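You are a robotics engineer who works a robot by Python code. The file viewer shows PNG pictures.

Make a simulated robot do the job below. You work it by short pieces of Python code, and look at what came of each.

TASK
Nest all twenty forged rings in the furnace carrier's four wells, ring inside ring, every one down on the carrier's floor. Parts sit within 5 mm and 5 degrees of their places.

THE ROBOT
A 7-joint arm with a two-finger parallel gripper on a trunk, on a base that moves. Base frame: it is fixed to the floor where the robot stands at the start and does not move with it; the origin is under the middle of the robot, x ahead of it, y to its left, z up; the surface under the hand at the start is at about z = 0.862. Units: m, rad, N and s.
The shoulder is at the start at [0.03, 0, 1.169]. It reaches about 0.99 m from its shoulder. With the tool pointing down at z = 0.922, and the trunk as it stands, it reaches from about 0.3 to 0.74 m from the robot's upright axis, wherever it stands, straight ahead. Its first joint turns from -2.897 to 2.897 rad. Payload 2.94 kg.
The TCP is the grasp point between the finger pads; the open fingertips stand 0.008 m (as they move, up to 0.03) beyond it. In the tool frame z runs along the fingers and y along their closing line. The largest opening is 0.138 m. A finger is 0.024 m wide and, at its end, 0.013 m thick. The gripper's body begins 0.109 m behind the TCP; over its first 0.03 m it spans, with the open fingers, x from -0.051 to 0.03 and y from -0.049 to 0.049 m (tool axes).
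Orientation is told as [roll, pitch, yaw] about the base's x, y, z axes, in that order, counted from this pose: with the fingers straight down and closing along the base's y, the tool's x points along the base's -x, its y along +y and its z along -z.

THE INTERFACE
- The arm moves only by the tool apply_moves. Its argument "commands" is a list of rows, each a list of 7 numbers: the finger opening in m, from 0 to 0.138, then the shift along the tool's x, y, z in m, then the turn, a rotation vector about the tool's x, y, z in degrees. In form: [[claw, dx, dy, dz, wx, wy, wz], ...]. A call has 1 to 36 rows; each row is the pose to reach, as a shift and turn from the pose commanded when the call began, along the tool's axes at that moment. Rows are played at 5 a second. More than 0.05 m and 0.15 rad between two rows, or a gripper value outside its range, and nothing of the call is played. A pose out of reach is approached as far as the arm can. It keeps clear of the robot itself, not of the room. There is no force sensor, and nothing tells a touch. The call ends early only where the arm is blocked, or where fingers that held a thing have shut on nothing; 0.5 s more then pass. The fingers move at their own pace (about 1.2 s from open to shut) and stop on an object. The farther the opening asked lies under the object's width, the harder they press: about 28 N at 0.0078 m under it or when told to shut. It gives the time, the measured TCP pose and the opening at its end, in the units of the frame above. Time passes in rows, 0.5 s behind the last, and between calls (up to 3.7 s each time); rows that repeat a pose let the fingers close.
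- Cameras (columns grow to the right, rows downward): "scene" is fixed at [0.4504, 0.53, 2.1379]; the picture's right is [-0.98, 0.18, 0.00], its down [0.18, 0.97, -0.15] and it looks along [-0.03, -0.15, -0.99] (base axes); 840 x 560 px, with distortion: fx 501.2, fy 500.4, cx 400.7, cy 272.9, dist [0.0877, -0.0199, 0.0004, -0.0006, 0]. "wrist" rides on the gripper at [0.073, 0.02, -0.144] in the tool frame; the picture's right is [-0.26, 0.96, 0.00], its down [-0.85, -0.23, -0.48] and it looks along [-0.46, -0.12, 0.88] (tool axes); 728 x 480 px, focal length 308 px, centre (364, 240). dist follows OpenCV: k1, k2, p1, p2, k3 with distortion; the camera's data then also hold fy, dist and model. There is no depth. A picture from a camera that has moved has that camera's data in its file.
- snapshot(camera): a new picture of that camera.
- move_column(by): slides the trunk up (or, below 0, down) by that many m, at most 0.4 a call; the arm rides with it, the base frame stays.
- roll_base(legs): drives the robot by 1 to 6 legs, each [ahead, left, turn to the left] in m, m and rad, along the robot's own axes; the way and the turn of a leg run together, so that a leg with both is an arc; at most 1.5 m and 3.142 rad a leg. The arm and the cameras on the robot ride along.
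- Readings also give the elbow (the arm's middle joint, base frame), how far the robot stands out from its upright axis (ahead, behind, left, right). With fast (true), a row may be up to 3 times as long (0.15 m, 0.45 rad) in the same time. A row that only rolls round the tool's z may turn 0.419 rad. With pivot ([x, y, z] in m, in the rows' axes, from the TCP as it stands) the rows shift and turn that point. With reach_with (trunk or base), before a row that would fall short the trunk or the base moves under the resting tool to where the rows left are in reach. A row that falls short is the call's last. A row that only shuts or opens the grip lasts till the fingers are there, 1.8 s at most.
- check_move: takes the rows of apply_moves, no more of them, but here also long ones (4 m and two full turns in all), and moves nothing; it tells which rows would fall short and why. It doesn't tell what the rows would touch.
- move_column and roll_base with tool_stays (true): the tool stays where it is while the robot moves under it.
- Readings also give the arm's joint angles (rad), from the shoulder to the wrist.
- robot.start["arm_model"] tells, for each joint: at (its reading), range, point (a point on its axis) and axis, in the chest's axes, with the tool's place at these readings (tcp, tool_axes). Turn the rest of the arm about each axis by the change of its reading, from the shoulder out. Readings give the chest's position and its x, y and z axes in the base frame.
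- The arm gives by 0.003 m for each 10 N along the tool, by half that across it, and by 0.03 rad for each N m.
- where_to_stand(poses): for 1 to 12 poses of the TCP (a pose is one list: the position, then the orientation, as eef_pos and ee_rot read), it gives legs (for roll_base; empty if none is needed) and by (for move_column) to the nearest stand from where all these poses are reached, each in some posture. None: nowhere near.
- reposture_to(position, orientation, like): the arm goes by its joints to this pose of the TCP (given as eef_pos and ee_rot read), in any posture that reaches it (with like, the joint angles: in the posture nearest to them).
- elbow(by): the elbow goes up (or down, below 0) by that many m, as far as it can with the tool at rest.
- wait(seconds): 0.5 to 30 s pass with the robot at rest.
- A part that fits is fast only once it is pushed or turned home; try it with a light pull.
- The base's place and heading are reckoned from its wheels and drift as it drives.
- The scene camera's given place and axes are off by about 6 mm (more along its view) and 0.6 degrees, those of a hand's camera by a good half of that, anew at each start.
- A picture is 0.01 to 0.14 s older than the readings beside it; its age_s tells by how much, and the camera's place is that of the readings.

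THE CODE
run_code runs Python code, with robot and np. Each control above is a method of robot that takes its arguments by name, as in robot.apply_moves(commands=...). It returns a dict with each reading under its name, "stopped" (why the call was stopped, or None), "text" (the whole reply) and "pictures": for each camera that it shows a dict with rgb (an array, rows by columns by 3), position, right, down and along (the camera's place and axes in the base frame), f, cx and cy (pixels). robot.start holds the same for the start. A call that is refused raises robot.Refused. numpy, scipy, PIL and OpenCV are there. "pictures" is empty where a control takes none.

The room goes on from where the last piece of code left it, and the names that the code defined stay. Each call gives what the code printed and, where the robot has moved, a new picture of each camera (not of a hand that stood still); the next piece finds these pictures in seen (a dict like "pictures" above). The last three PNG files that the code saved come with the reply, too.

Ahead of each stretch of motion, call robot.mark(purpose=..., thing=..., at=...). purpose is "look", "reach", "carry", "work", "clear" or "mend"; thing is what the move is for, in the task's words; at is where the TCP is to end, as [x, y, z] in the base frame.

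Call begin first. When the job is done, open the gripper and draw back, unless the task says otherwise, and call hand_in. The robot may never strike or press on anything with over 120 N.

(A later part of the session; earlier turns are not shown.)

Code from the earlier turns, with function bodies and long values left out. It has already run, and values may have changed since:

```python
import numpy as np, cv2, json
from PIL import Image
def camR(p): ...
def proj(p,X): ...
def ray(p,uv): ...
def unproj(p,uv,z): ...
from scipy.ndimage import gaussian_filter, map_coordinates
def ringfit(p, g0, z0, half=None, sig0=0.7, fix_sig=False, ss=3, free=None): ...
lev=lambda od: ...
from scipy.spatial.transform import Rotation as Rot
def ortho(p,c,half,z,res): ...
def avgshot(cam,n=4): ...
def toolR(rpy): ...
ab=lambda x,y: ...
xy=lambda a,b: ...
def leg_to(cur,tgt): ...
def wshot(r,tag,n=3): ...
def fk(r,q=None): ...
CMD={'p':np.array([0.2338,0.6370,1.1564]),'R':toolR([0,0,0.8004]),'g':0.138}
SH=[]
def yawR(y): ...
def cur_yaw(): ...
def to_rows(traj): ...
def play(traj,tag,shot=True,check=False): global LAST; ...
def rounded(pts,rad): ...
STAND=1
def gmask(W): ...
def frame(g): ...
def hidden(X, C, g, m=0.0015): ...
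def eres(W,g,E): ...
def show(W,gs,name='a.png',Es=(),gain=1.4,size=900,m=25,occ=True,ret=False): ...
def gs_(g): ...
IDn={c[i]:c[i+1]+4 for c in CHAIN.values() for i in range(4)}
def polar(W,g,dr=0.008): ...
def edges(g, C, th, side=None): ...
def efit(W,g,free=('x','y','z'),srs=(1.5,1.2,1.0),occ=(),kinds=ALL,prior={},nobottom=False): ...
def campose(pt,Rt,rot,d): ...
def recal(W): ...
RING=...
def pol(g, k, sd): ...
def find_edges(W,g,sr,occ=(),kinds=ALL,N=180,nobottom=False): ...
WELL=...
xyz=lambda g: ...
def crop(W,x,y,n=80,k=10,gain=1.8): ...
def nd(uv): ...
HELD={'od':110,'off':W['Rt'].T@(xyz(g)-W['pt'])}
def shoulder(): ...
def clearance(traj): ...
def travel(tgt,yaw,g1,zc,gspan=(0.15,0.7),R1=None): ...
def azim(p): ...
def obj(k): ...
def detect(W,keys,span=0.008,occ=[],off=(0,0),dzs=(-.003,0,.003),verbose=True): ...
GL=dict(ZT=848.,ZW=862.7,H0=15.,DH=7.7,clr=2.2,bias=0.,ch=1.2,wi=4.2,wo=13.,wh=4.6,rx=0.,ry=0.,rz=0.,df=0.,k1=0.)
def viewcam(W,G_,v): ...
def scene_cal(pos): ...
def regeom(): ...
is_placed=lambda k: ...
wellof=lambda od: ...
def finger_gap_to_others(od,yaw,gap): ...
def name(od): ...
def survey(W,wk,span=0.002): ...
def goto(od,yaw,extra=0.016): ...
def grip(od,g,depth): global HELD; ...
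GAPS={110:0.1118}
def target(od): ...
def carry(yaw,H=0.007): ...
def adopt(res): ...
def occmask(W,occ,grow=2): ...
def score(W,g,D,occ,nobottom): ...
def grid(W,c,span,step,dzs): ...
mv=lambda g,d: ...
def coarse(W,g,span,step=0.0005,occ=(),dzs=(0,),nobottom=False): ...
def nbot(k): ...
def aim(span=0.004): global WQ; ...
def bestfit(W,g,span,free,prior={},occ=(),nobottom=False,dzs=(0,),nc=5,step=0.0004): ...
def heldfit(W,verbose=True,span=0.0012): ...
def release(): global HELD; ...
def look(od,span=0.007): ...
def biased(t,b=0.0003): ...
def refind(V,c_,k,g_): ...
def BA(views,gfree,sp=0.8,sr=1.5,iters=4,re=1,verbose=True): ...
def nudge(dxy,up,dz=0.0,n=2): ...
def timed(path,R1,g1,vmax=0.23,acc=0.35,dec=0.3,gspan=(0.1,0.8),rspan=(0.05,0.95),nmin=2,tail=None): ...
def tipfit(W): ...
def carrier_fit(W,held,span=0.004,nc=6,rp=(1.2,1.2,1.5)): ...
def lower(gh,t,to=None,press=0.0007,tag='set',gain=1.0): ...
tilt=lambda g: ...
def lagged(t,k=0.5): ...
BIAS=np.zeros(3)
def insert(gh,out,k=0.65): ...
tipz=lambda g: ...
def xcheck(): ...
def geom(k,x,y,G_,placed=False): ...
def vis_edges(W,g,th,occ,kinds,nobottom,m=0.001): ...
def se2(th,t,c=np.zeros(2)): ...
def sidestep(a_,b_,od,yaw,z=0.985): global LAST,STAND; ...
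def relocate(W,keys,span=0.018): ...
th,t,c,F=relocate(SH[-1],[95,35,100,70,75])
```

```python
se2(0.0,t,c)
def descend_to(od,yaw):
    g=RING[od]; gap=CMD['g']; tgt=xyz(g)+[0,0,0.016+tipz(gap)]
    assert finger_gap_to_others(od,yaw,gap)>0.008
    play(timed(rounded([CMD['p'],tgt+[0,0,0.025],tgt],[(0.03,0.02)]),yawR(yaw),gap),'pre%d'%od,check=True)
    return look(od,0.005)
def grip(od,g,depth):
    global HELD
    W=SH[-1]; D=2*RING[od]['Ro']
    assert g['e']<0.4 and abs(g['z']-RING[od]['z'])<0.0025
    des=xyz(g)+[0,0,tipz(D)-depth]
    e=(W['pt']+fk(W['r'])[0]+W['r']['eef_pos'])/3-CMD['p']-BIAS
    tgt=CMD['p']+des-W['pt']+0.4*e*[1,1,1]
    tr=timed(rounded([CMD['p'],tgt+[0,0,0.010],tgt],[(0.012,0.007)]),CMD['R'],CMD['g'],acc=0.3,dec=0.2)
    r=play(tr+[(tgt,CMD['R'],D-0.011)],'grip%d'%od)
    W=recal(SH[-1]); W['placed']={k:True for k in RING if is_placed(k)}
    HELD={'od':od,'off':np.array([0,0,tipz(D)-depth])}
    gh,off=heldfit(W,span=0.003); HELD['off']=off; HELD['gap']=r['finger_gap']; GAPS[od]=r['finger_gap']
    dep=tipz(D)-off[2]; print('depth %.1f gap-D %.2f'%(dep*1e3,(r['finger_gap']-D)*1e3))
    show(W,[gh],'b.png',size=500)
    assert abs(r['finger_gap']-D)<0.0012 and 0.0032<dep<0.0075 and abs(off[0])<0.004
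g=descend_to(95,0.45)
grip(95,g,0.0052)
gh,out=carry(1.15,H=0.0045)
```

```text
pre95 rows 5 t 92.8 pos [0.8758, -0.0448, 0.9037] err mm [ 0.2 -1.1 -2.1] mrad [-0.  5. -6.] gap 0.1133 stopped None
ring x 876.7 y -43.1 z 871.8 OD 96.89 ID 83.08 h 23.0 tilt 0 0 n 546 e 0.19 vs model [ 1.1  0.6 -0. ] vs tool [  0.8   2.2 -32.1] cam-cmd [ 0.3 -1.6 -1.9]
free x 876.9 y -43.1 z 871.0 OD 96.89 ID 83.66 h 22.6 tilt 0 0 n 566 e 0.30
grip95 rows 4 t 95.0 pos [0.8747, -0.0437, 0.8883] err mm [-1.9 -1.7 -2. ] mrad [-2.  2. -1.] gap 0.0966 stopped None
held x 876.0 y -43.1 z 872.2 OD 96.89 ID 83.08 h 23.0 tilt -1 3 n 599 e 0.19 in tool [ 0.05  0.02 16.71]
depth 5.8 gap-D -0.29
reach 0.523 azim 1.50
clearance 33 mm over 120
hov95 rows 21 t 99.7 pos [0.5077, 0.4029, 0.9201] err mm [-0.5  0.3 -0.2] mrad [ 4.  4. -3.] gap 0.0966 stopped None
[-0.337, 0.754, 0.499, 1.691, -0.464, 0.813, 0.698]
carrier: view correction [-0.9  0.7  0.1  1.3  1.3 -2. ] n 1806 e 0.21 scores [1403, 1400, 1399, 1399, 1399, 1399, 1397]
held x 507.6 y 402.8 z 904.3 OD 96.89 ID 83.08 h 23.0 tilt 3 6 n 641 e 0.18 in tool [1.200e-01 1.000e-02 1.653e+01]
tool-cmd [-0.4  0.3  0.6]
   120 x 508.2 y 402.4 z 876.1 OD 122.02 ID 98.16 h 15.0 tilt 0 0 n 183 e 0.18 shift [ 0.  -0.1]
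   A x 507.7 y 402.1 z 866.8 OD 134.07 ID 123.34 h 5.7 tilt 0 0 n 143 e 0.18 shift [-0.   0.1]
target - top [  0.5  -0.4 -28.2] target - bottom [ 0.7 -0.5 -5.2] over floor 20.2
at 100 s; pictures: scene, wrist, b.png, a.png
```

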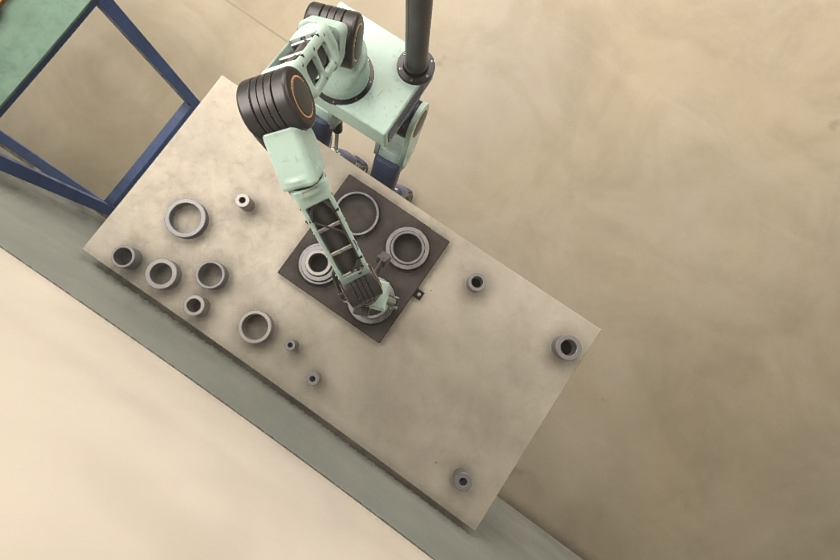

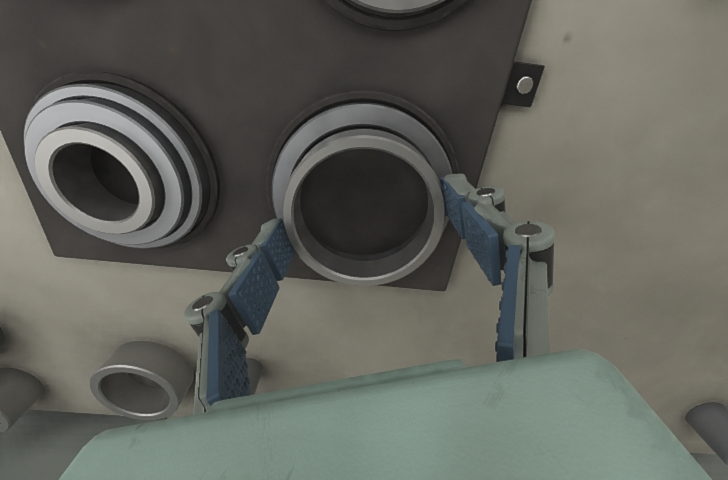

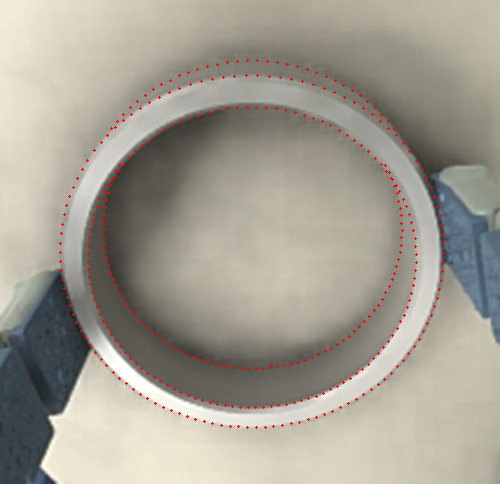

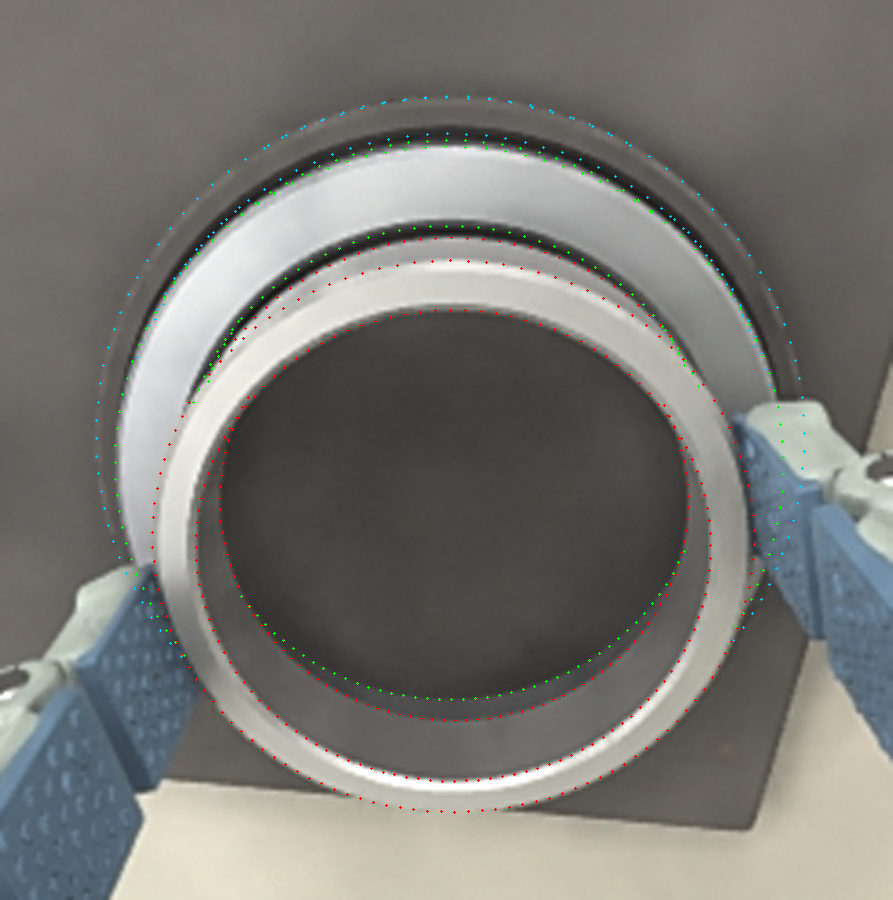

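```python
gh,out,ok=insert(gh,out,0.4)
if ok:
    release(); g=goto(100,0.7)
```

```text
ent95 rows 4 t 100.8 pos [0.5074, 0.4023, 0.9103] err mm [-1.3  0.1  0.8] mrad [ 3.  2. -3.] gap 0.0966 stopped None
carrier: view correction [-0.9 -0.4  0.5  0.5  0.4 -2.5] n 1721 e 0.19 scores [1335, 1334, 1334, 1333, 1230, 1160, 513]
held x 507.9 y 403.0 z 892.9 OD 96.89 ID 83.08 h 23.0 tilt 2 3 n 655 e 0.18 in tool [ 9.000e-02 -1.000e-02  1.664e+01]
tool-cmd [-0.7  0.8  0. ]
   120 x 508.2 y 402.5 z 876.1 OD 122.02 ID 98.16 h 15.0 tilt 0 0 n 153 e 0.19 shift [ 0.1 -0.1]
   A x 507.8 y 402.0 z 866.8 OD 134.07 ID 123.34 h 5.7 tilt 0 0 n 138 e 0.16 shift [ 0.1 -0. ]
target - top [  0.3  -0.5 -16.8] target - bottom [ 0.4 -0.5  6.2] over floor 8.8
entered 6.2 tilt change 3
set95 rows 2 t 101.6 pos [0.5095, 0.4036, 0.9011] err mm [0.6 1.7 1.1] mrad [ 1.  3. -3.] gap 0.0966 stopped None
carrier: view correction [-0.3  0.9 -0.6 -0.4 -0.1 -1.7] n 1676 e 0.18 scores [1339, 1339, 1338, 1338, 1338, 1335, 388]
held x 507.9 y 403.0 z 885.0 OD 96.89 ID 83.08 h 23.0 tilt 2 4 n 650 e 0.19 in tool [1.100e-01 1.000e-02 1.667e+01]
tool-cmd [-0.9  1.3  1.6]
   120 x 508.2 y 402.5 z 876.1 OD 122.02 ID 98.16 h 15.0 tilt 0 0 n 195 e 0.19 shift [ 0.1 -0. ]
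   A x 507.8 y 402.0 z 866.8 OD 134.07 ID 123.34 h 5.7 tilt 0 0 n 128 e 0.15 shift [0.1 0. ]
target - top [ 0.3 -0.5 -8.9] target - bottom [ 0.4 -0.6 14.1] over floor 0.9
seated True
open95 rows 1 t 102.1 pos [0.5094, 0.4039, 0.9014] err mm [0.5 2.  1.4] mrad [ 4.  4. -3.] gap 0.1113 stopped None
carrier: view correction [-0.4  0.9 -0.4 -0.3 -0.1 -1.7] n 1709 e 0.19 scores [1350, 1350, 1350, 1349, 1349, 816, 411]
released x 507.9 y 403.1 z 884.1 OD 96.89 ID 83.08 h 23.0 tilt -3 1 n 591 e 0.18 dz 0.0 off well centre [0.2 1.1]
reach 0.513 azim 0.45 finger room 57 mm
clearance 33 mm over 95
pre100 rows 17 t 106.0 pos [0.9355, 0.1048, 0.9076] err mm [ 1.1  0.2 -0.5] mrad [-1.  2. -1.] gap 0.117 stopped None
ring x 935.4 y 104.2 z 871.8 OD 101.91 ID 78.06 h 23.0 tilt 0 0 n 593 e 0.14 vs model [ 1.  -0.5  0.1] vs tool [ -0.1   0.9 -35.5] cam-cmd [ 1.1 -1.3 -0.7]
free x 935.4 y 104.1 z 872.0 OD 101.91 ID 77.90 h 23.1 tilt 0 0 n 588 e 0.18
at 106 s; pictures: scene, wrist, b.png, a.png
```

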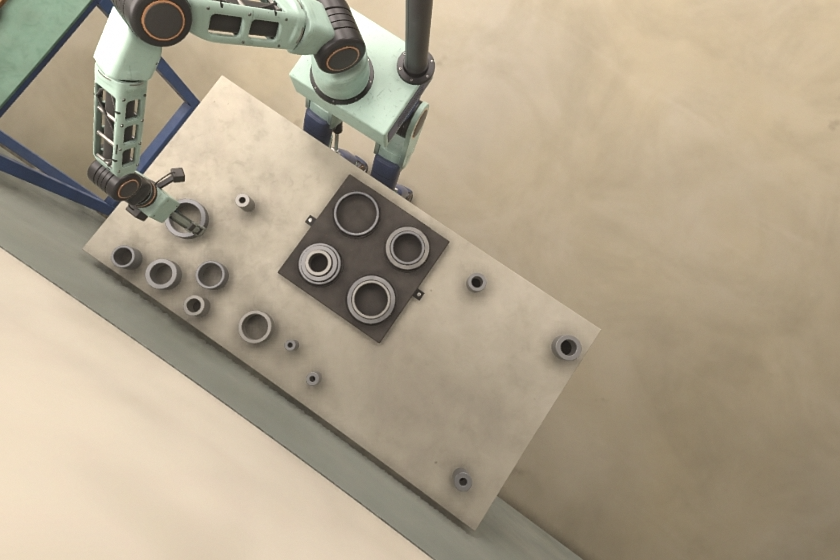

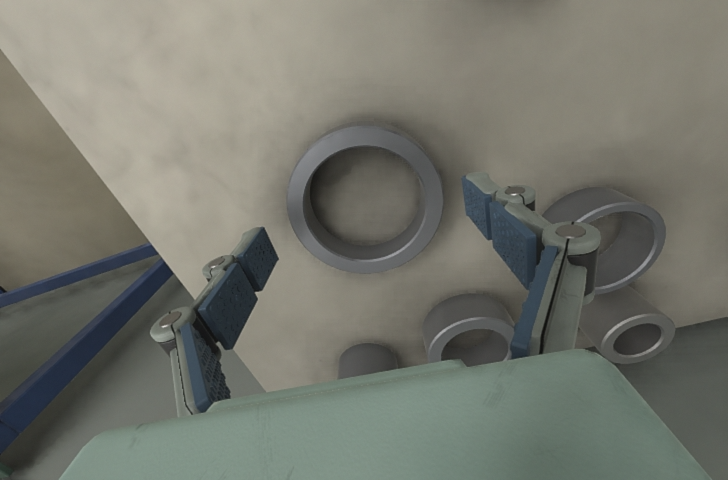

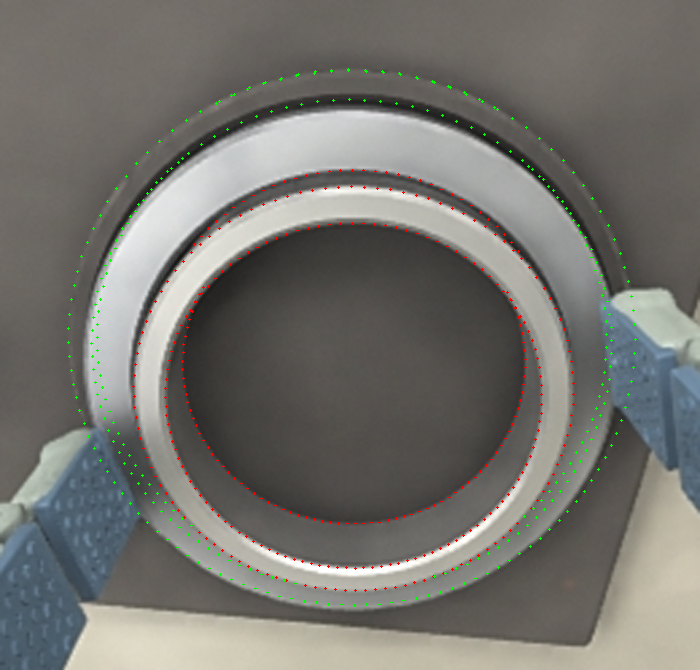

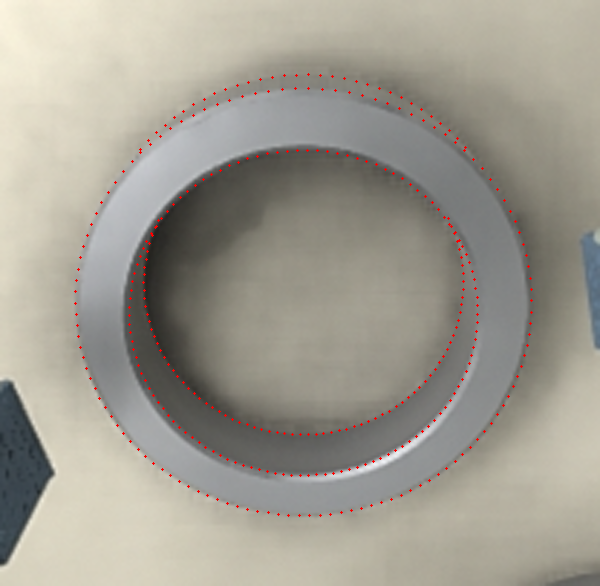

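```python
se2(0.0018,np.array([0.0006,-0.0005]),xyz(WELL['A'])[:2])
grip(100,g,0.005)
gh,out=carry(1.15,H=0.0035)
```

```text
grip100 rows 4 t 107.6 pos [0.9354, 0.1058, 0.8875] err mm [ 0.7  0.4 -1.1] mrad [-2.  1. -1.] gap 0.102 stopped None
held x 933.7 y 104.8 z 871.8 OD 101.91 ID 78.06 h 23.0 tilt -2 3 n 629 e 0.18 in tool [ 1.19  0.13 15.72]
depth 5.5 gap-D 0.09
reach 0.296 azim 1.46
clearance 32 mm over 115
hov100 rows 18 t 111.5 pos [0.5048, 0.1771, 0.9179] err mm [-1.   0.6 -0.4] mrad [ 1.  1. -3.] gap 0.102 stopped None
[-0.122, 0.34, 0.576, 2.473, -0.464, 0.417, 0.754]
carrier: view correction [ 0.2 -1.1  1.  -2.  -0.7  0.4] n 2186 e 0.20 scores [1682, 1681, 1680, 1680, 1679, 1679, 1196]
held x 504.4 y 175.5 z 903.3 OD 101.91 ID 78.06 h 23.0 tilt -1 -0 n 618 e 0.18 in tool [ 1.19  0.1  15.87]
tool-cmd [-0.8  0.   0.9]
   115 x 505.3 y 175.4 z 876.1 OD 116.99 ID 103.19 h 15.0 tilt 0 0 n 123 e 0.19 shift [ 0.1 -0.1]
   B x 505.8 y 175.4 z 866.8 OD 129.04 ID 118.31 h 5.7 tilt 0 0 n 123 e 0.02 shift [-0.   0.3]
target - top [  0.9  -0.1 -27.3] target - bottom [ 0.9 -0.  -4.3] over floor 19.3
at 112 s; pictures: scene, wrist, b.png, a.png
```

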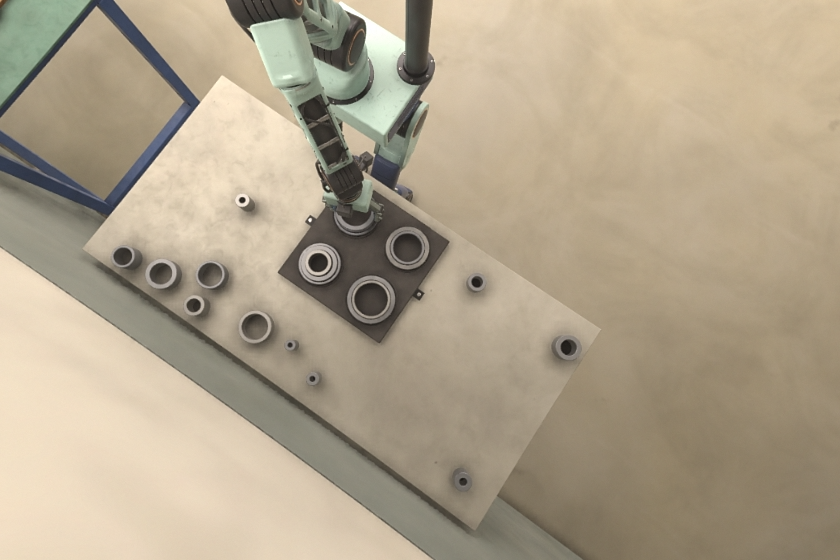

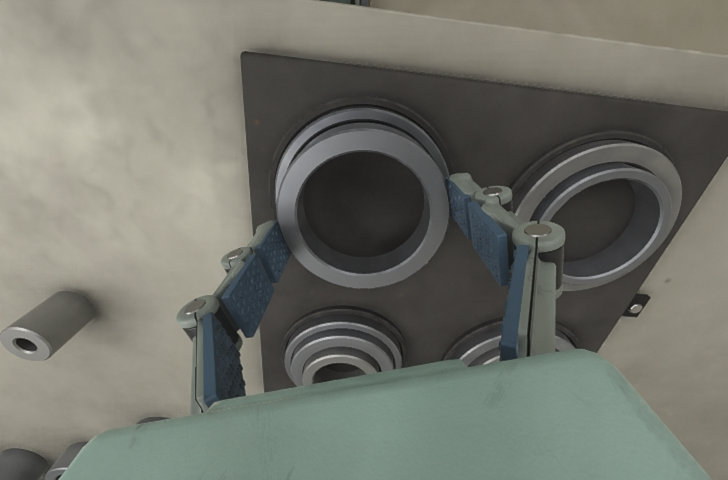

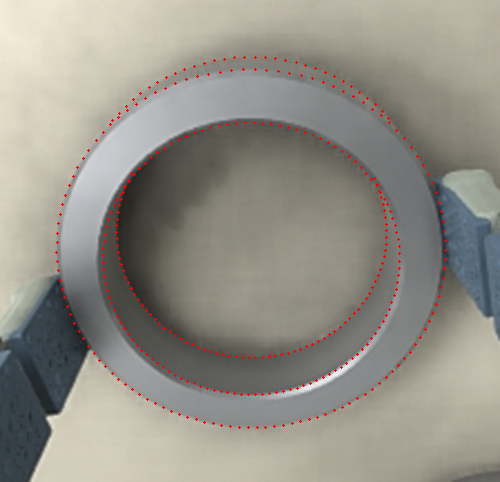

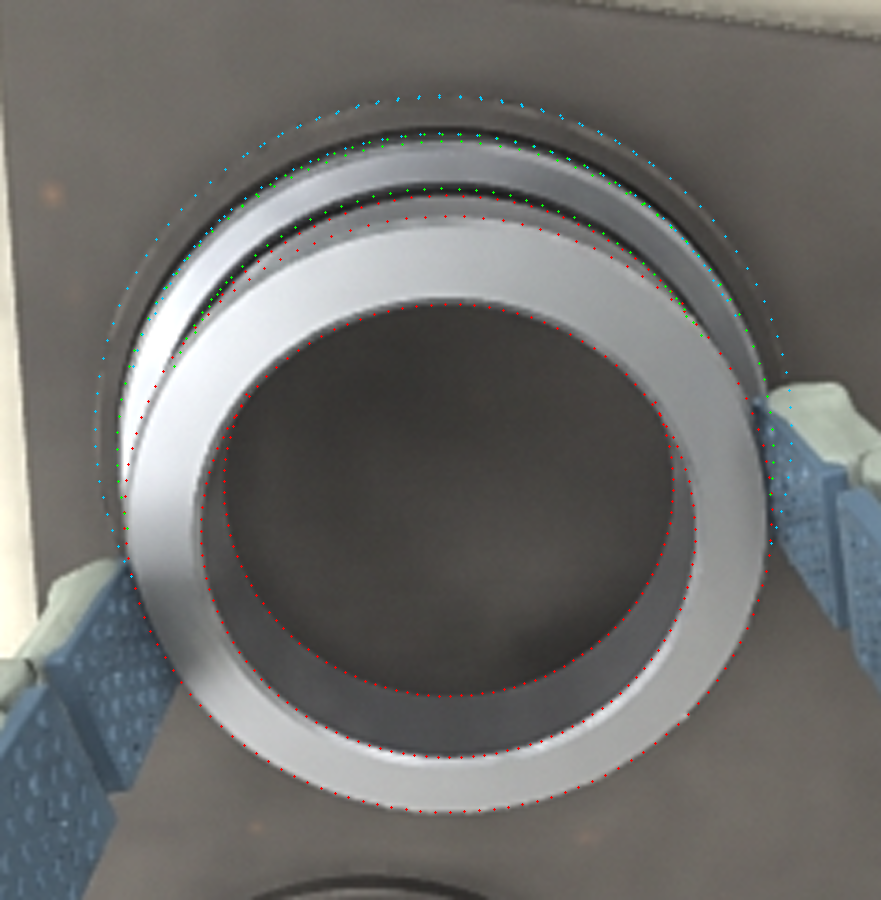

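```python
gh,out,ok=insert(gh,out,0.5)
if ok:
    release(); g=goto(70,0.9)
```

```text
ent100 rows 4 t 112.6 pos [0.5063, 0.1757, 0.9096] err mm [ 0.  -0.8  1.1] mrad [ 1.  1. -3.] gap 0.102 stopped None
carrier: view correction [-0.1 -0.2  0.9  0.1 -0.6 -2.8] n 2034 e 0.18 scores [1566, 1565, 1564, 1562, 1524, 1425, 1246]
held x 505.5 y 174.8 z 894.0 OD 101.91 ID 78.06 h 23.0 tilt -0 -2 n 620 e 0.18 in tool [ 1.16  0.09 15.96]
tool-cmd [-0.2 -0.6  1.4]
   115 x 505.3 y 175.4 z 876.1 OD 116.99 ID 103.19 h 15.0 tilt 0 0 n 129 e 0.18 shift [ 0.1 -0.1]
   B x 505.8 y 175.3 z 866.8 OD 129.04 ID 118.31 h 5.7 tilt 0 0 n 124 e 0.02 shift [-0.1  0.2]
target - top [ -0.2   0.6 -18. ] target - bottom [-0.3  0.6  5.1] over floor 10.0
entered 5.1 tilt change 1
set100 rows 2 t 113.3 pos [0.5073, 0.1766, 0.8996] err mm [ 1.2 -0.3  1.7] mrad [ 1.  1. -1.] gap 0.102 stopped None
carrier: view correction [-1.6 -0.2  0.5 -0.3 -0.7 -1.7] n 1901 e 0.20 scores [1431, 1428, 1427, 1427, 1418, 1247, 1194]
held x 505.3 y 175.4 z 884.5 OD 101.91 ID 78.06 h 23.0 tilt -4 -0 n 622 e 0.18 in tool [ 1.21  0.11 15.74]
tool-cmd [-0.2 -0.4  2.4]
   115 x 505.3 y 175.5 z 876.1 OD 116.99 ID 103.19 h 15.0 tilt 0 0 n 174 e 0.28 shift [0.1 0.1]
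   B x 505.7 y 175.2 z 866.8 OD 129.04 ID 118.31 h 5.7 tilt 0 0 n 127 e 0.16 shift [-0.1  0.1]
target - top [ 0.   0.1 -8.5] target - bottom [ 0.   0.2 14.5] over floor 0.5
seated True
open100 rows 1 t 113.8 pos [0.5061, 0.1763, 0.8989] err mm [-0.  -0.6  1. ] mrad [ 2.  2. -3.] gap 0.1156 stopped None
carrier: view correction [-0.3  0.   1.7 -0.9 -1.1 -2.2] n 1743 e 0.19 scores [1295, 1292, 1292, 1292, 1135, 1005, 864]
released x 505.4 y 175.3 z 884.5 OD 101.91 ID 78.06 h 23.0 tilt -3 -0 n 590 e 0.14 dz 0.4 off well centre [-0.5  0.2]
reach 0.568 azim 0.74 finger room 24 mm
clearance 29 mm over 100
pre70 rows 15 t 117.2 pos [0.8916, 0.264, 0.9215] err mm [-0.7  0.2 -2.8] mrad [-4.  3. -4.] gap 0.0878 stopped None
ring x 891.8 y 263.0 z 880.2 OD 71.75 ID 57.95 h 31.0 tilt 0 0 n 564 e 0.18 vs model [-0.5 -0.8  0.5] vs tool [  0.4  -1.1 -42. ] cam-cmd [-0.9  0.3 -2.1]
free x 892.3 y 263.1 z 878.0 OD 71.75 ID 59.25 h 31.5 tilt 0 0 n 623 e 0.35
at 117 s; pictures: scene, wrist, b.png, a.png
```

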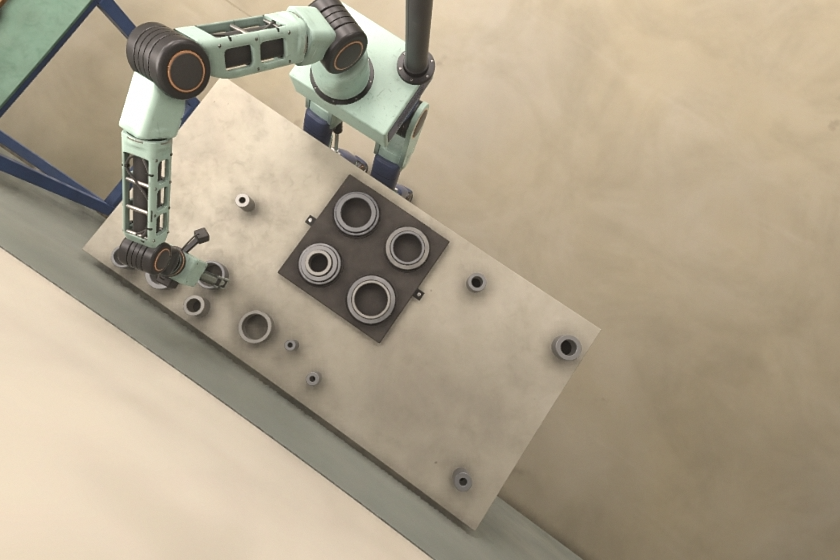

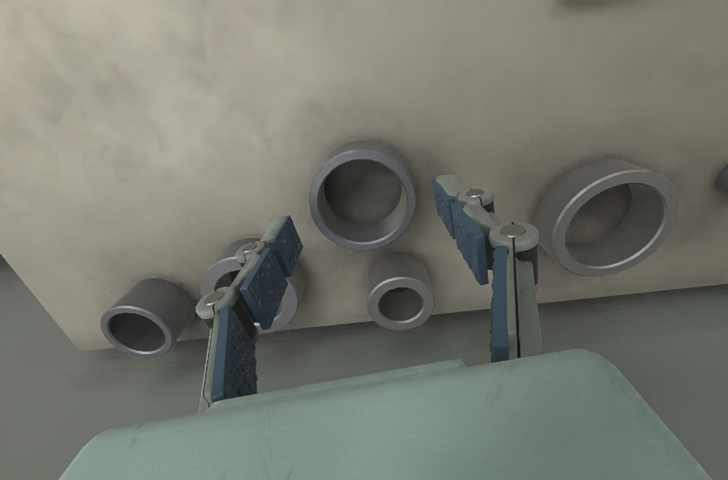

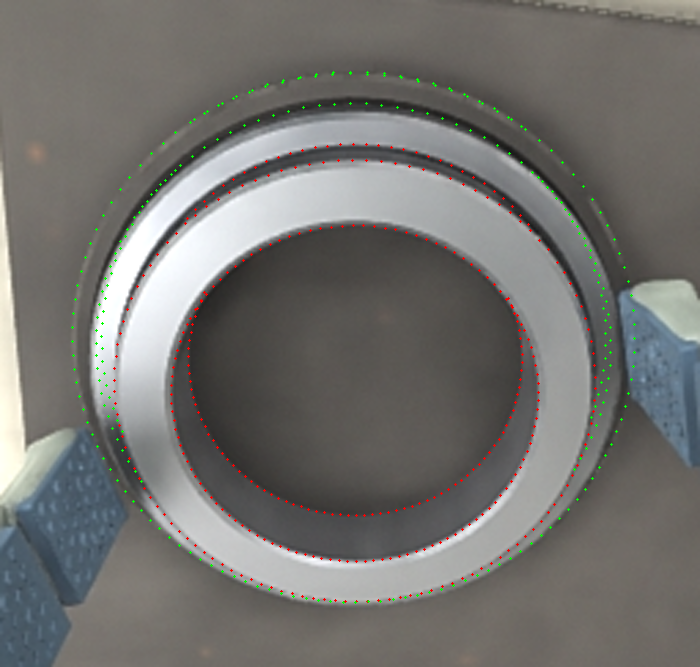

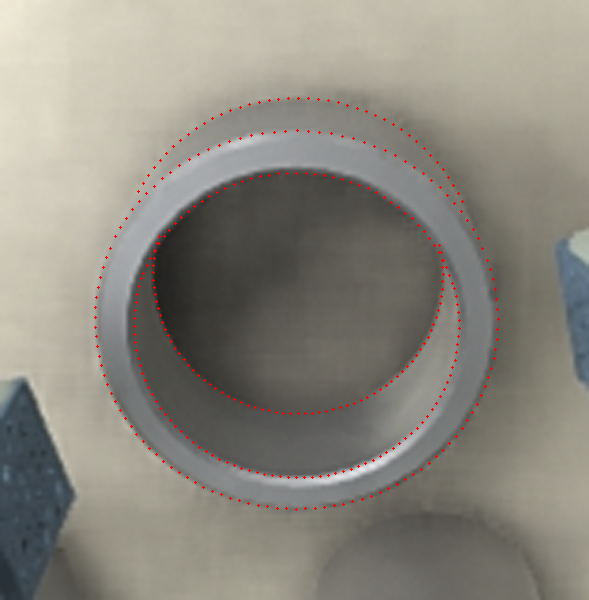

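```python
grip(70,g,0.0047)
gh,out=carry(1.35,H=0.003)
```

```text
grip70 rows 4 t 118.8 pos [0.8912, 0.2632, 0.9039] err mm [-1.3  0.4 -0.2] mrad [-4.  3. -4.] gap 0.0716 stopped None
held x 892.7 y 262.9 z 881.3 OD 71.75 ID 57.95 h 31.0 tilt -4 1 n 585 e 0.18 in tool [-1.12  0.12 22.82]
depth 4.5 gap-D -0.15
reach 0.417 azim 1.76
clearance 28 mm over 85
hov70 rows 20 t 123.1 pos [0.3908, 0.2867, 0.9401] err mm [-2.4 -2.5 -0.8] mrad [1. 2. 1.] gap 0.0716 stopped None
[-0.407, 0.529, 0.66, 2.091, -0.508, 0.681, 0.859]
carrier: view correction [-0.8 -0.5 -0.2  0.1  0.5 -1.8] n 3312 e 0.19 scores [2535, 2535, 2535, 2534, 2533, 2531, 2419]
held x 392.2 y 288.1 z 918.6 OD 71.75 ID 57.95 h 31.0 tilt 4 1 n 611 e 0.18 in tool [-1.21  0.06 23.19]
tool-cmd [-1.2 -2.2  0.9]
   85 x 393.4 y 290.1 z 884.1 OD 86.83 ID 73.03 h 23.0 tilt 0 0 n 139 e 0.18 shift [ 0.  -0.2]
   110 x 393.4 y 289.6 z 876.1 OD 111.97 ID 88.11 h 15.0 tilt 0 0 n 119 e 0.17 shift [-0.   0.1]
   C x 393.8 y 289.6 z 866.8 OD 124.01 ID 113.28 h 5.7 tilt 0 0 n 88 e 0.17 shift [-0.1  0. ]
target - top [  1.2   2.  -34.6] target - bottom [ 1.2  1.8 -3.6] over floor 26.6
at 123 s; pictures: scene, wrist, b.png, a.png
```

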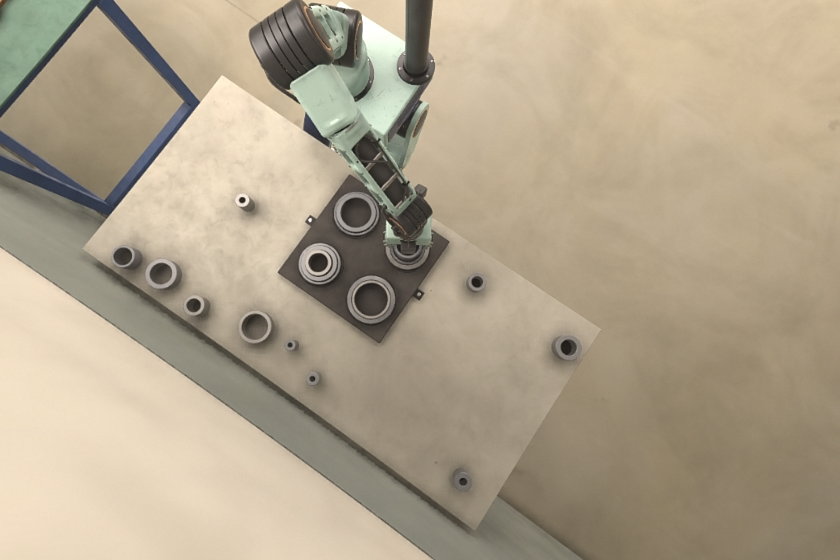

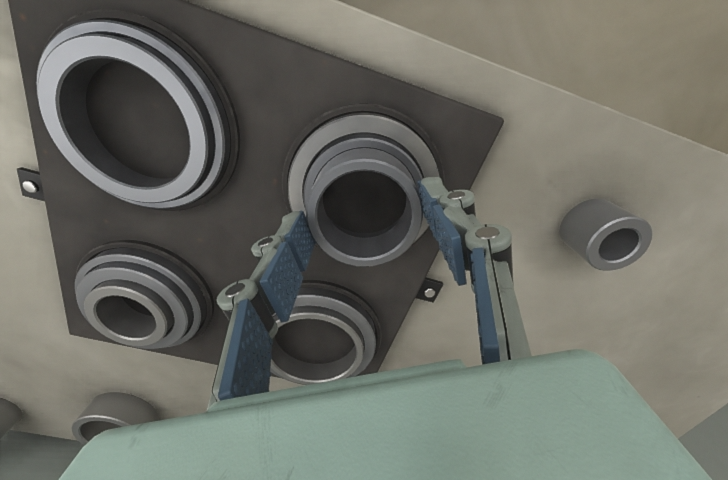

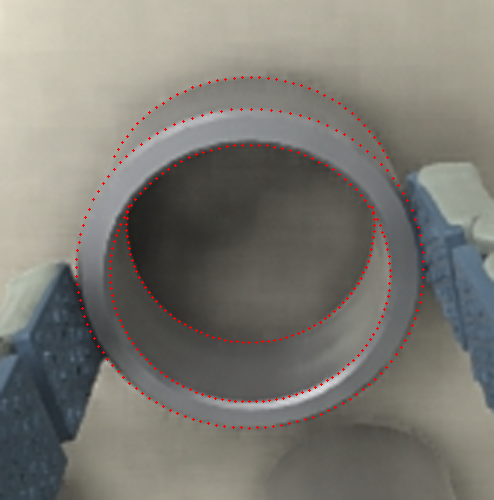

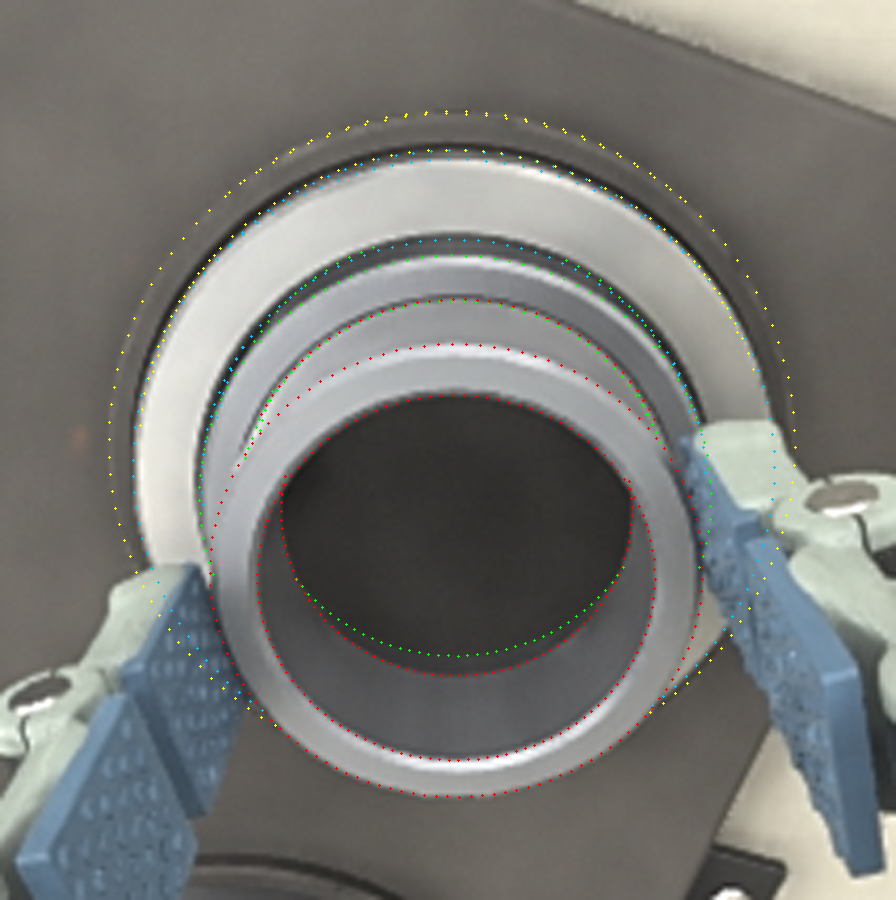

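```python
def offs(gh,t): return (xyz(t)-(xyz(gh)-frame(gh)[:,2]*gh['h']))[:2]
def place(gh,out):
    k=0.5
    for i in range(2):
        e=(WQ['pt']-CMD['p']-BIAS)[:2]
        if np.linalg.norm(offs(gh,out[0]))>1.35e-3 or (i==0 and np.linalg.norm(e)>1.4e-3):
            gh,out=lower(gh,lagged(out[0],0.6 if i==0 else 0.3),to=0.0003-0.0005*i,tag='mouth'); k=0.25
    assert out[0]['e']<0.45 and np.linalg.norm(offs(gh,out[0]))<1.4e-3
    return insert(gh,out,k)
gh,out,ok=place(gh,out)
```

```text
mouth70 rows 2 t 124.0 pos [0.394, 0.289, 0.9382] err mm [ 0.2 -0.6  0.6] mrad [1. 2. 1.] gap 0.0716 stopped None
carrier: view correction [ 0.3 -0.3  0.7 -1.6  0.3 -1.9] n 3381 e 0.18 scores [2633, 2632, 2631, 2630, 2630, 2494, 2047]
held x 393.5 y 290.1 z 915.6 OD 71.75 ID 57.95 h 31.0 tilt 1 3 n 605 e 0.18 in tool [-1.09  0.1  22.87]
tool-cmd [-0.3 -0.6  0.8]
   85 x 393.3 y 290.2 z 884.1 OD 86.83 ID 73.03 h 23.0 tilt 0 0 n 197 e 0.18 shift [-0.1 -0.1]
   110 x 393.4 y 289.6 z 876.1 OD 111.97 ID 88.11 h 15.0 tilt 0 0 n 128 e 0.18 shift [-0.   0.1]
   C x 393.9 y 289.6 z 866.8 OD 124.01 ID 113.28 h 5.7 tilt 0 0 n 93 e 0.17 shift [-0. -0.]
target - top [ -0.2   0.1 -31.5] target - bottom [-0.1  0.1 -0.5] over floor 23.5
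ent70 rows 4 t 125.0 pos [0.3926, 0.2881, 0.9344] err mm [-1.  -1.4  2.8] mrad [ 1. -0.  1.] gap 0.0716 stopped None
carrier: view correction [-1.3  0.3  1.4  0.8 -0.  -0.6] n 3387 e 0.19 scores [2603, 2603, 2602, 2551, 1980, 1766, 1635]
held x 393.3 y 289.8 z 911.6 OD 71.75 ID 57.95 h 31.0 tilt 48 -13 n 617 e 0.18 in tool [-0.9  0.1 22.9]
tool-cmd [-0.3 -0.6  2.9]
   85 x 393.4 y 290.3 z 884.1 OD 86.83 ID 73.03 h 23.0 tilt 0 0 n 197 e 0.19 shift [ 0. -0.]
   110 x 393.4 y 289.6 z 876.1 OD 111.97 ID 88.11 h 15.0 tilt 0 0 n 129 e 0.17 shift [-0.1  0.1]
   C x 393.8 y 289.6 z 866.8 OD 124.01 ID 113.28 h 5.7 tilt 0 0 n 116 e 0.16 shift [-0.  -0.1]
target - top [  0.1   0.5 -27.6] target - bottom [-0.3 -1.   3.4] over floor 19.6
entered 3.5 tilt change 49
NOT CLEAN
at 125 s; pictures: scene, wrist, a.png
```

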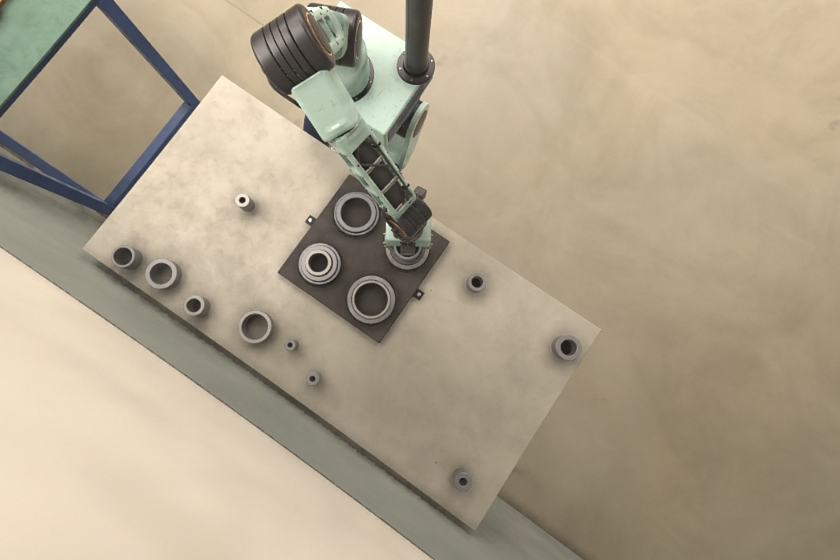

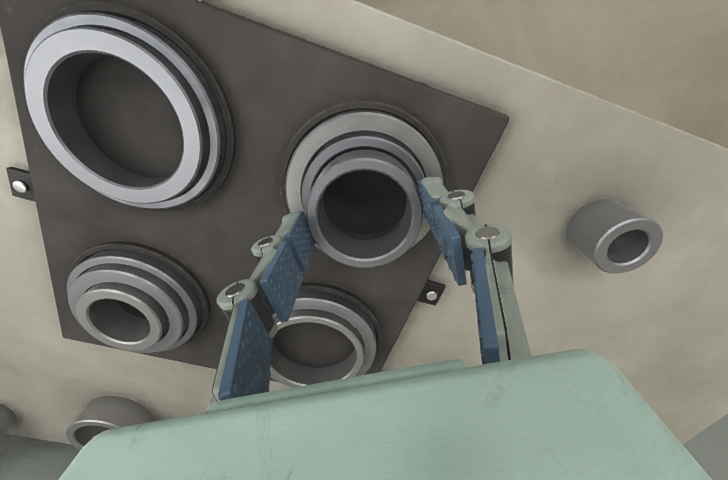

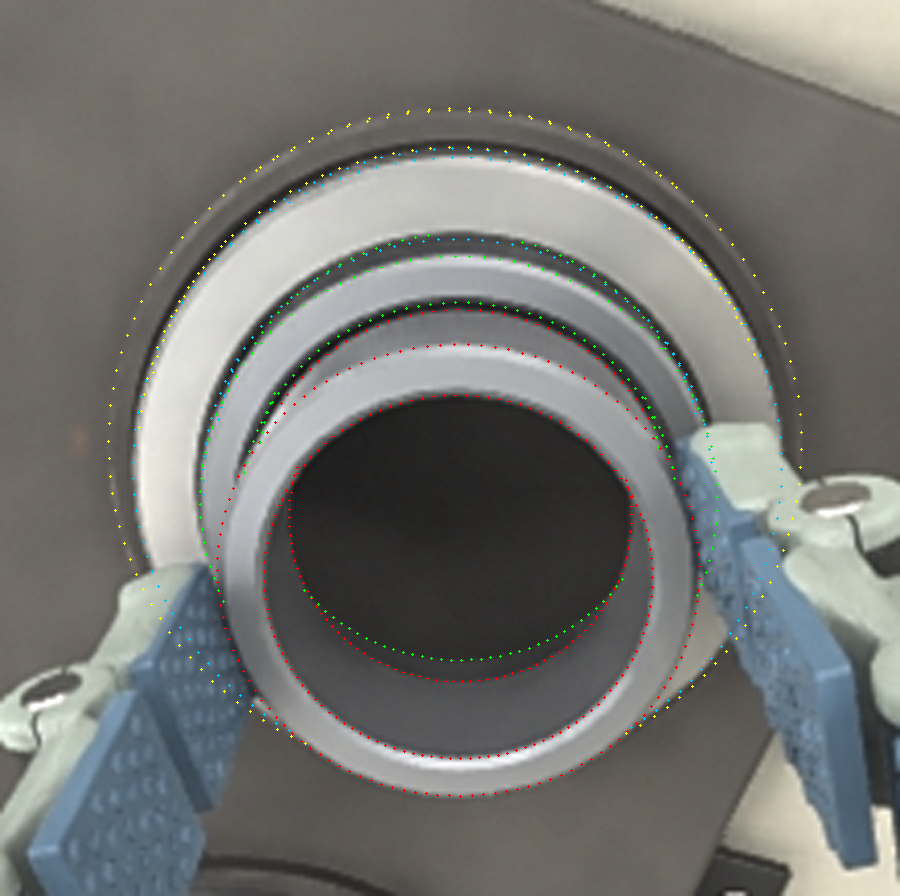

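```python
def relevel(gh,t,up=0.002,down=0.005,frac=0.9,over=0.0003):
    bot=xyz(gh)-frame(gh)[:,2]*gh['h']; rv=-frac*np.array([gh['tx'],gh['ty'],0]); ay=CMD['R'][:,1]; rv=ay*(rv@ay)
    d=np.r_[(xyz(t)-bot)[:2],0]; u=d/np.linalg.norm(d); arm=WQ['pt']-bot; p=CMD['p']; tr=[]
    robot.mark(purpose='mend',thing=name(HELD['od']),at=(p+d+[0,0,up-down]).tolist())
    for fr,dd,z in ((0,d*0.5,up),(0.5,d+u*over,up),(1,d+u*over,up),(1,d+u*over*.5,up-down/2),(1,d,up-down)):
        Rr=Rot.from_rotvec(rv*fr).as_matrix(); tr.append((p+dd+Rr@arm-arm+[0,0,z],Rr@CMD['R'],CMD['g']))
    play(tr,'level%d'%HELD['od']); return aim(0.0025)
gh,out=relevel(gh,out[0])
```

```text
level70 rows 5 t 126.3 pos [0.3922, 0.2892, 0.9311] err mm [-1.6 -1.7  2.4] mrad [-6. -1.  1.] gap 0.0716 stopped None
carrier: view correction [-0.9 -1.4  0.1  2.6  1.   1.5] n 3251 e 0.26 scores [2325, 2323, 2318, 2316, 2314, 2161, 1952]
held x 392.5 y 287.6 z 909.8 OD 71.75 ID 57.95 h 31.0 tilt 74 -19 n 583 e 0.40 in tool [-2.000e-02  2.200e-01  2.172e+01]
tool-cmd [-0.8 -2.3  2.8]
   85 x 393.6 y 290.4 z 884.1 OD 86.83 ID 73.03 h 23.0 tilt 0 0 n 96 e 0.14 shift [0.3 0.2]
   110 x 393.4 y 289.9 z 876.1 OD 111.97 ID 88.11 h 15.0 tilt 0 0 n 145 e 0.20 shift [-0.   0.4]
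   C x 393.8 y 289.3 z 866.8 OD 124.01 ID 113.28 h 5.7 tilt 0 0 n 94 e 0.01 shift [-0.1 -0.3]
target - top [  1.1   2.8 -25.7] target - bottom [0.5 0.5 5.2] over floor 17.8
at 126 s; pictures: scene, wrist, a.png
```

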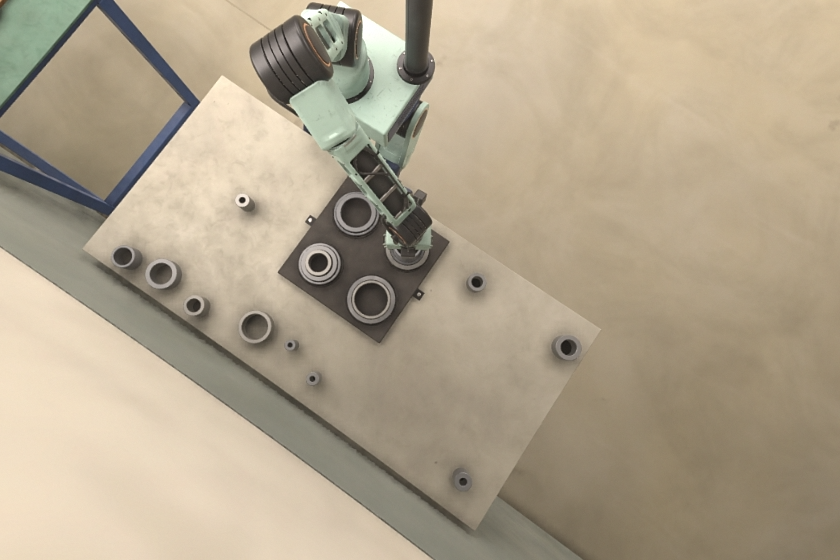

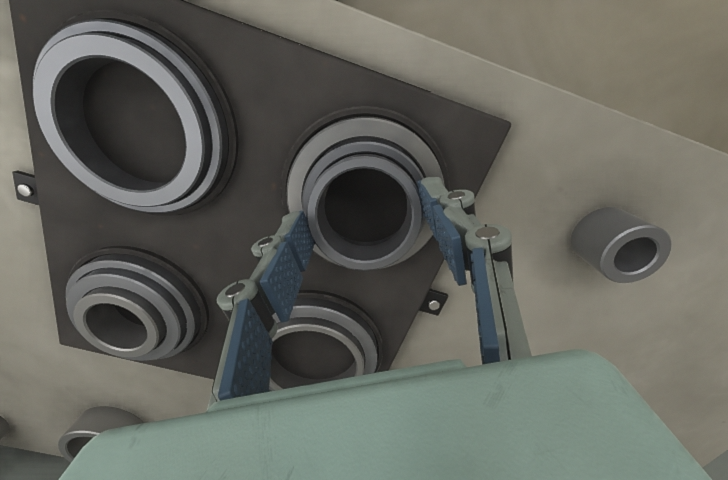

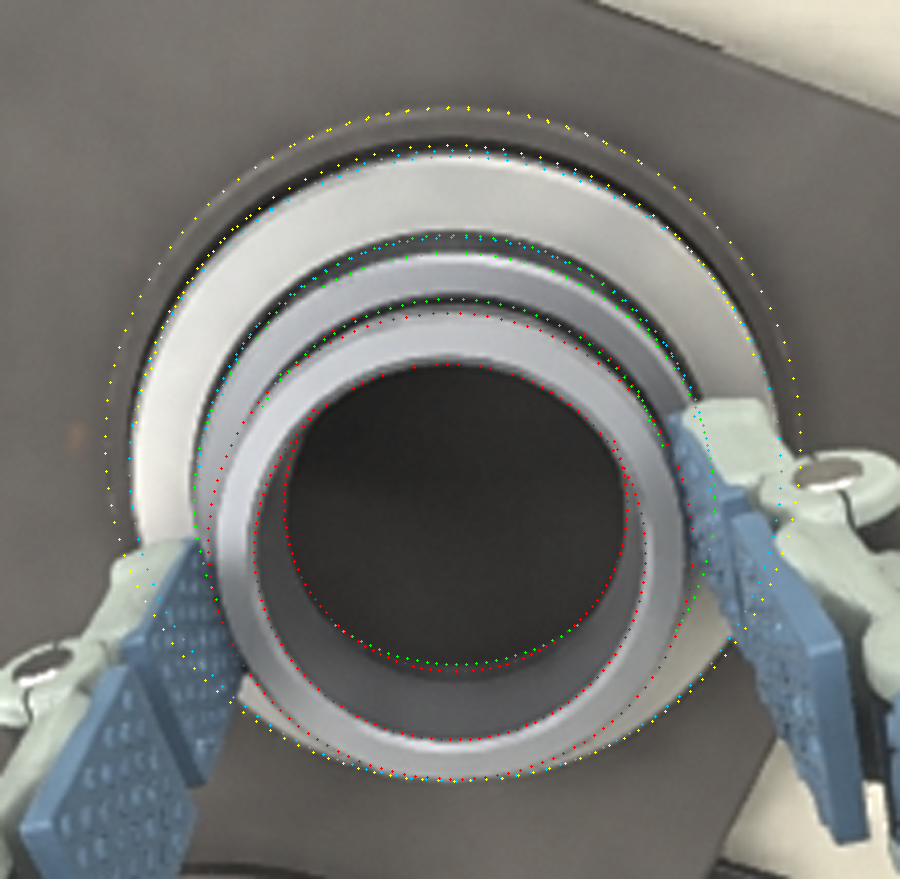

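```python
def tiltfit(W,off0):
    R_=[]; ay=W['Rt'][:,1]
    for a_ in np.arange(-0.18,0.19,0.03):
        g=dict(RING[HELD['od']]); g.update(zip('xyz',W['pt']+W['Rt']@off0)); g.update(tx=a_*ay[0],ty=a_*ay[1])
        g,E=bestfit(W,g,0.0012,('x','y','z','tx','ty'),{'tx':.05,'ty':.05,'z':0.001},nc=2)
        R_.append((np.sum(np.sqrt(E[:,7])*np.exp(-.5*(eres(W,g,E)/0.35)**2)),g))
    R_.sort(key=lambda t:-t[0])
    for q,g in R_[:3]: print(int(q),gs_(g),(W['Rt'].T@(xyz(g)-W['pt'])*1e3).round(2))
    return R_[0][1]
def wq(V):
    q=V['q']; Wq=dict(V,**viewcam(V,GL,q)); Wq['pt']=V['pt']+q[:3]/1e3; Wq['Rt']=Rot.from_rotvec(q[3:]/1e3).as_matrix()@V['Rt']; return Wq
for V in SH[-2:]:
    g1=tiltfit(wq(V),np.array([-0.0009,0.0001,0.0229])); bot=xyz(g1)-frame(g1)[:,2]*g1['h']; print(V['tag'],'target-bottom',((xyz(RING[85])-bot)*1e3).round(1))
g85=bestfit(WQ,dict(RING[85],tx=0,ty=0),0.0012,('x','y','z','tx','ty'),{'tx':.02,'ty':.02,'z':0.001},occ=[g1],nobottom=(0,))[0]; print(gs_(g85))
show(WQ,[g1,g85],size=900,gain=1.7)
Image.fromarray(np.hstack([crop(V,285,125,155,5,1.7) for V in SH[-2:]])).save('b.png')
for V in SH[-4:]: print(V['tag'],V['r']['joint angles'],V['r']['chest position'])
```

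```text
525 x 393.3 y 289.8 z 911.6 OD 71.75 ID 57.95 h 31.0 tilt 48 -14 n 615 e 0.18 [-0.9   0.1  22.92]
525 x 393.3 y 289.8 z 911.6 OD 71.75 ID 57.95 h 31.0 tilt 48 -14 n 616 e 0.18 [-0.9   0.1  22.92]
524 x 393.3 y 289.8 z 911.6 OD 71.75 ID 57.95 h 31.0 tilt 48 -14 n 615 e 0.18 [-0.9   0.1  22.92]
ent70 target-bottom [-0.3 -1.   3.4]
513 x 392.7 y 287.9 z 908.5 OD 71.75 ID 57.95 h 31.0 tilt 128 -46 n 612 e 0.18 [-0.34  0.12 22.96]
512 x 392.7 y 287.9 z 908.5 OD 71.75 ID 57.95 h 31.0 tilt 128 -46 n 611 e 0.18 [-0.34  0.12 22.96]
511 x 392.7 y 287.9 z 908.5 OD 71.75 ID 57.95 h 31.0 tilt 128 -46 n 610 e 0.18 [-0.34  0.12 22.95]
level70 target-bottom [-0.7 -1.5  6.3]
x 393.6 y 290.0 z 886.9 OD 86.83 ID 73.03 h 23.0 tilt -19 -3 n 185 e 0.18
hov70 [-0.407, 0.529, 0.66, 2.091, -0.508, 0.681, 0.859] [0.4515, -0.1402, 1.169]
mouth70 [-0.41, 0.538, 0.651, 2.086, -0.517, 0.675, 0.859] [0.4516, -0.1402, 1.169]
ent70 [-0.419, 0.548, 0.642, 2.086, -0.524, 0.67, 0.866] [0.4515, -0.1405, 1.1691]
level70 [-0.408, 0.586, 0.653, 2.04, -0.499, 0.726, 0.829] [0.4501, -0.1417, 1.1669]
at 126 s; pictures: a.png, b.png
```

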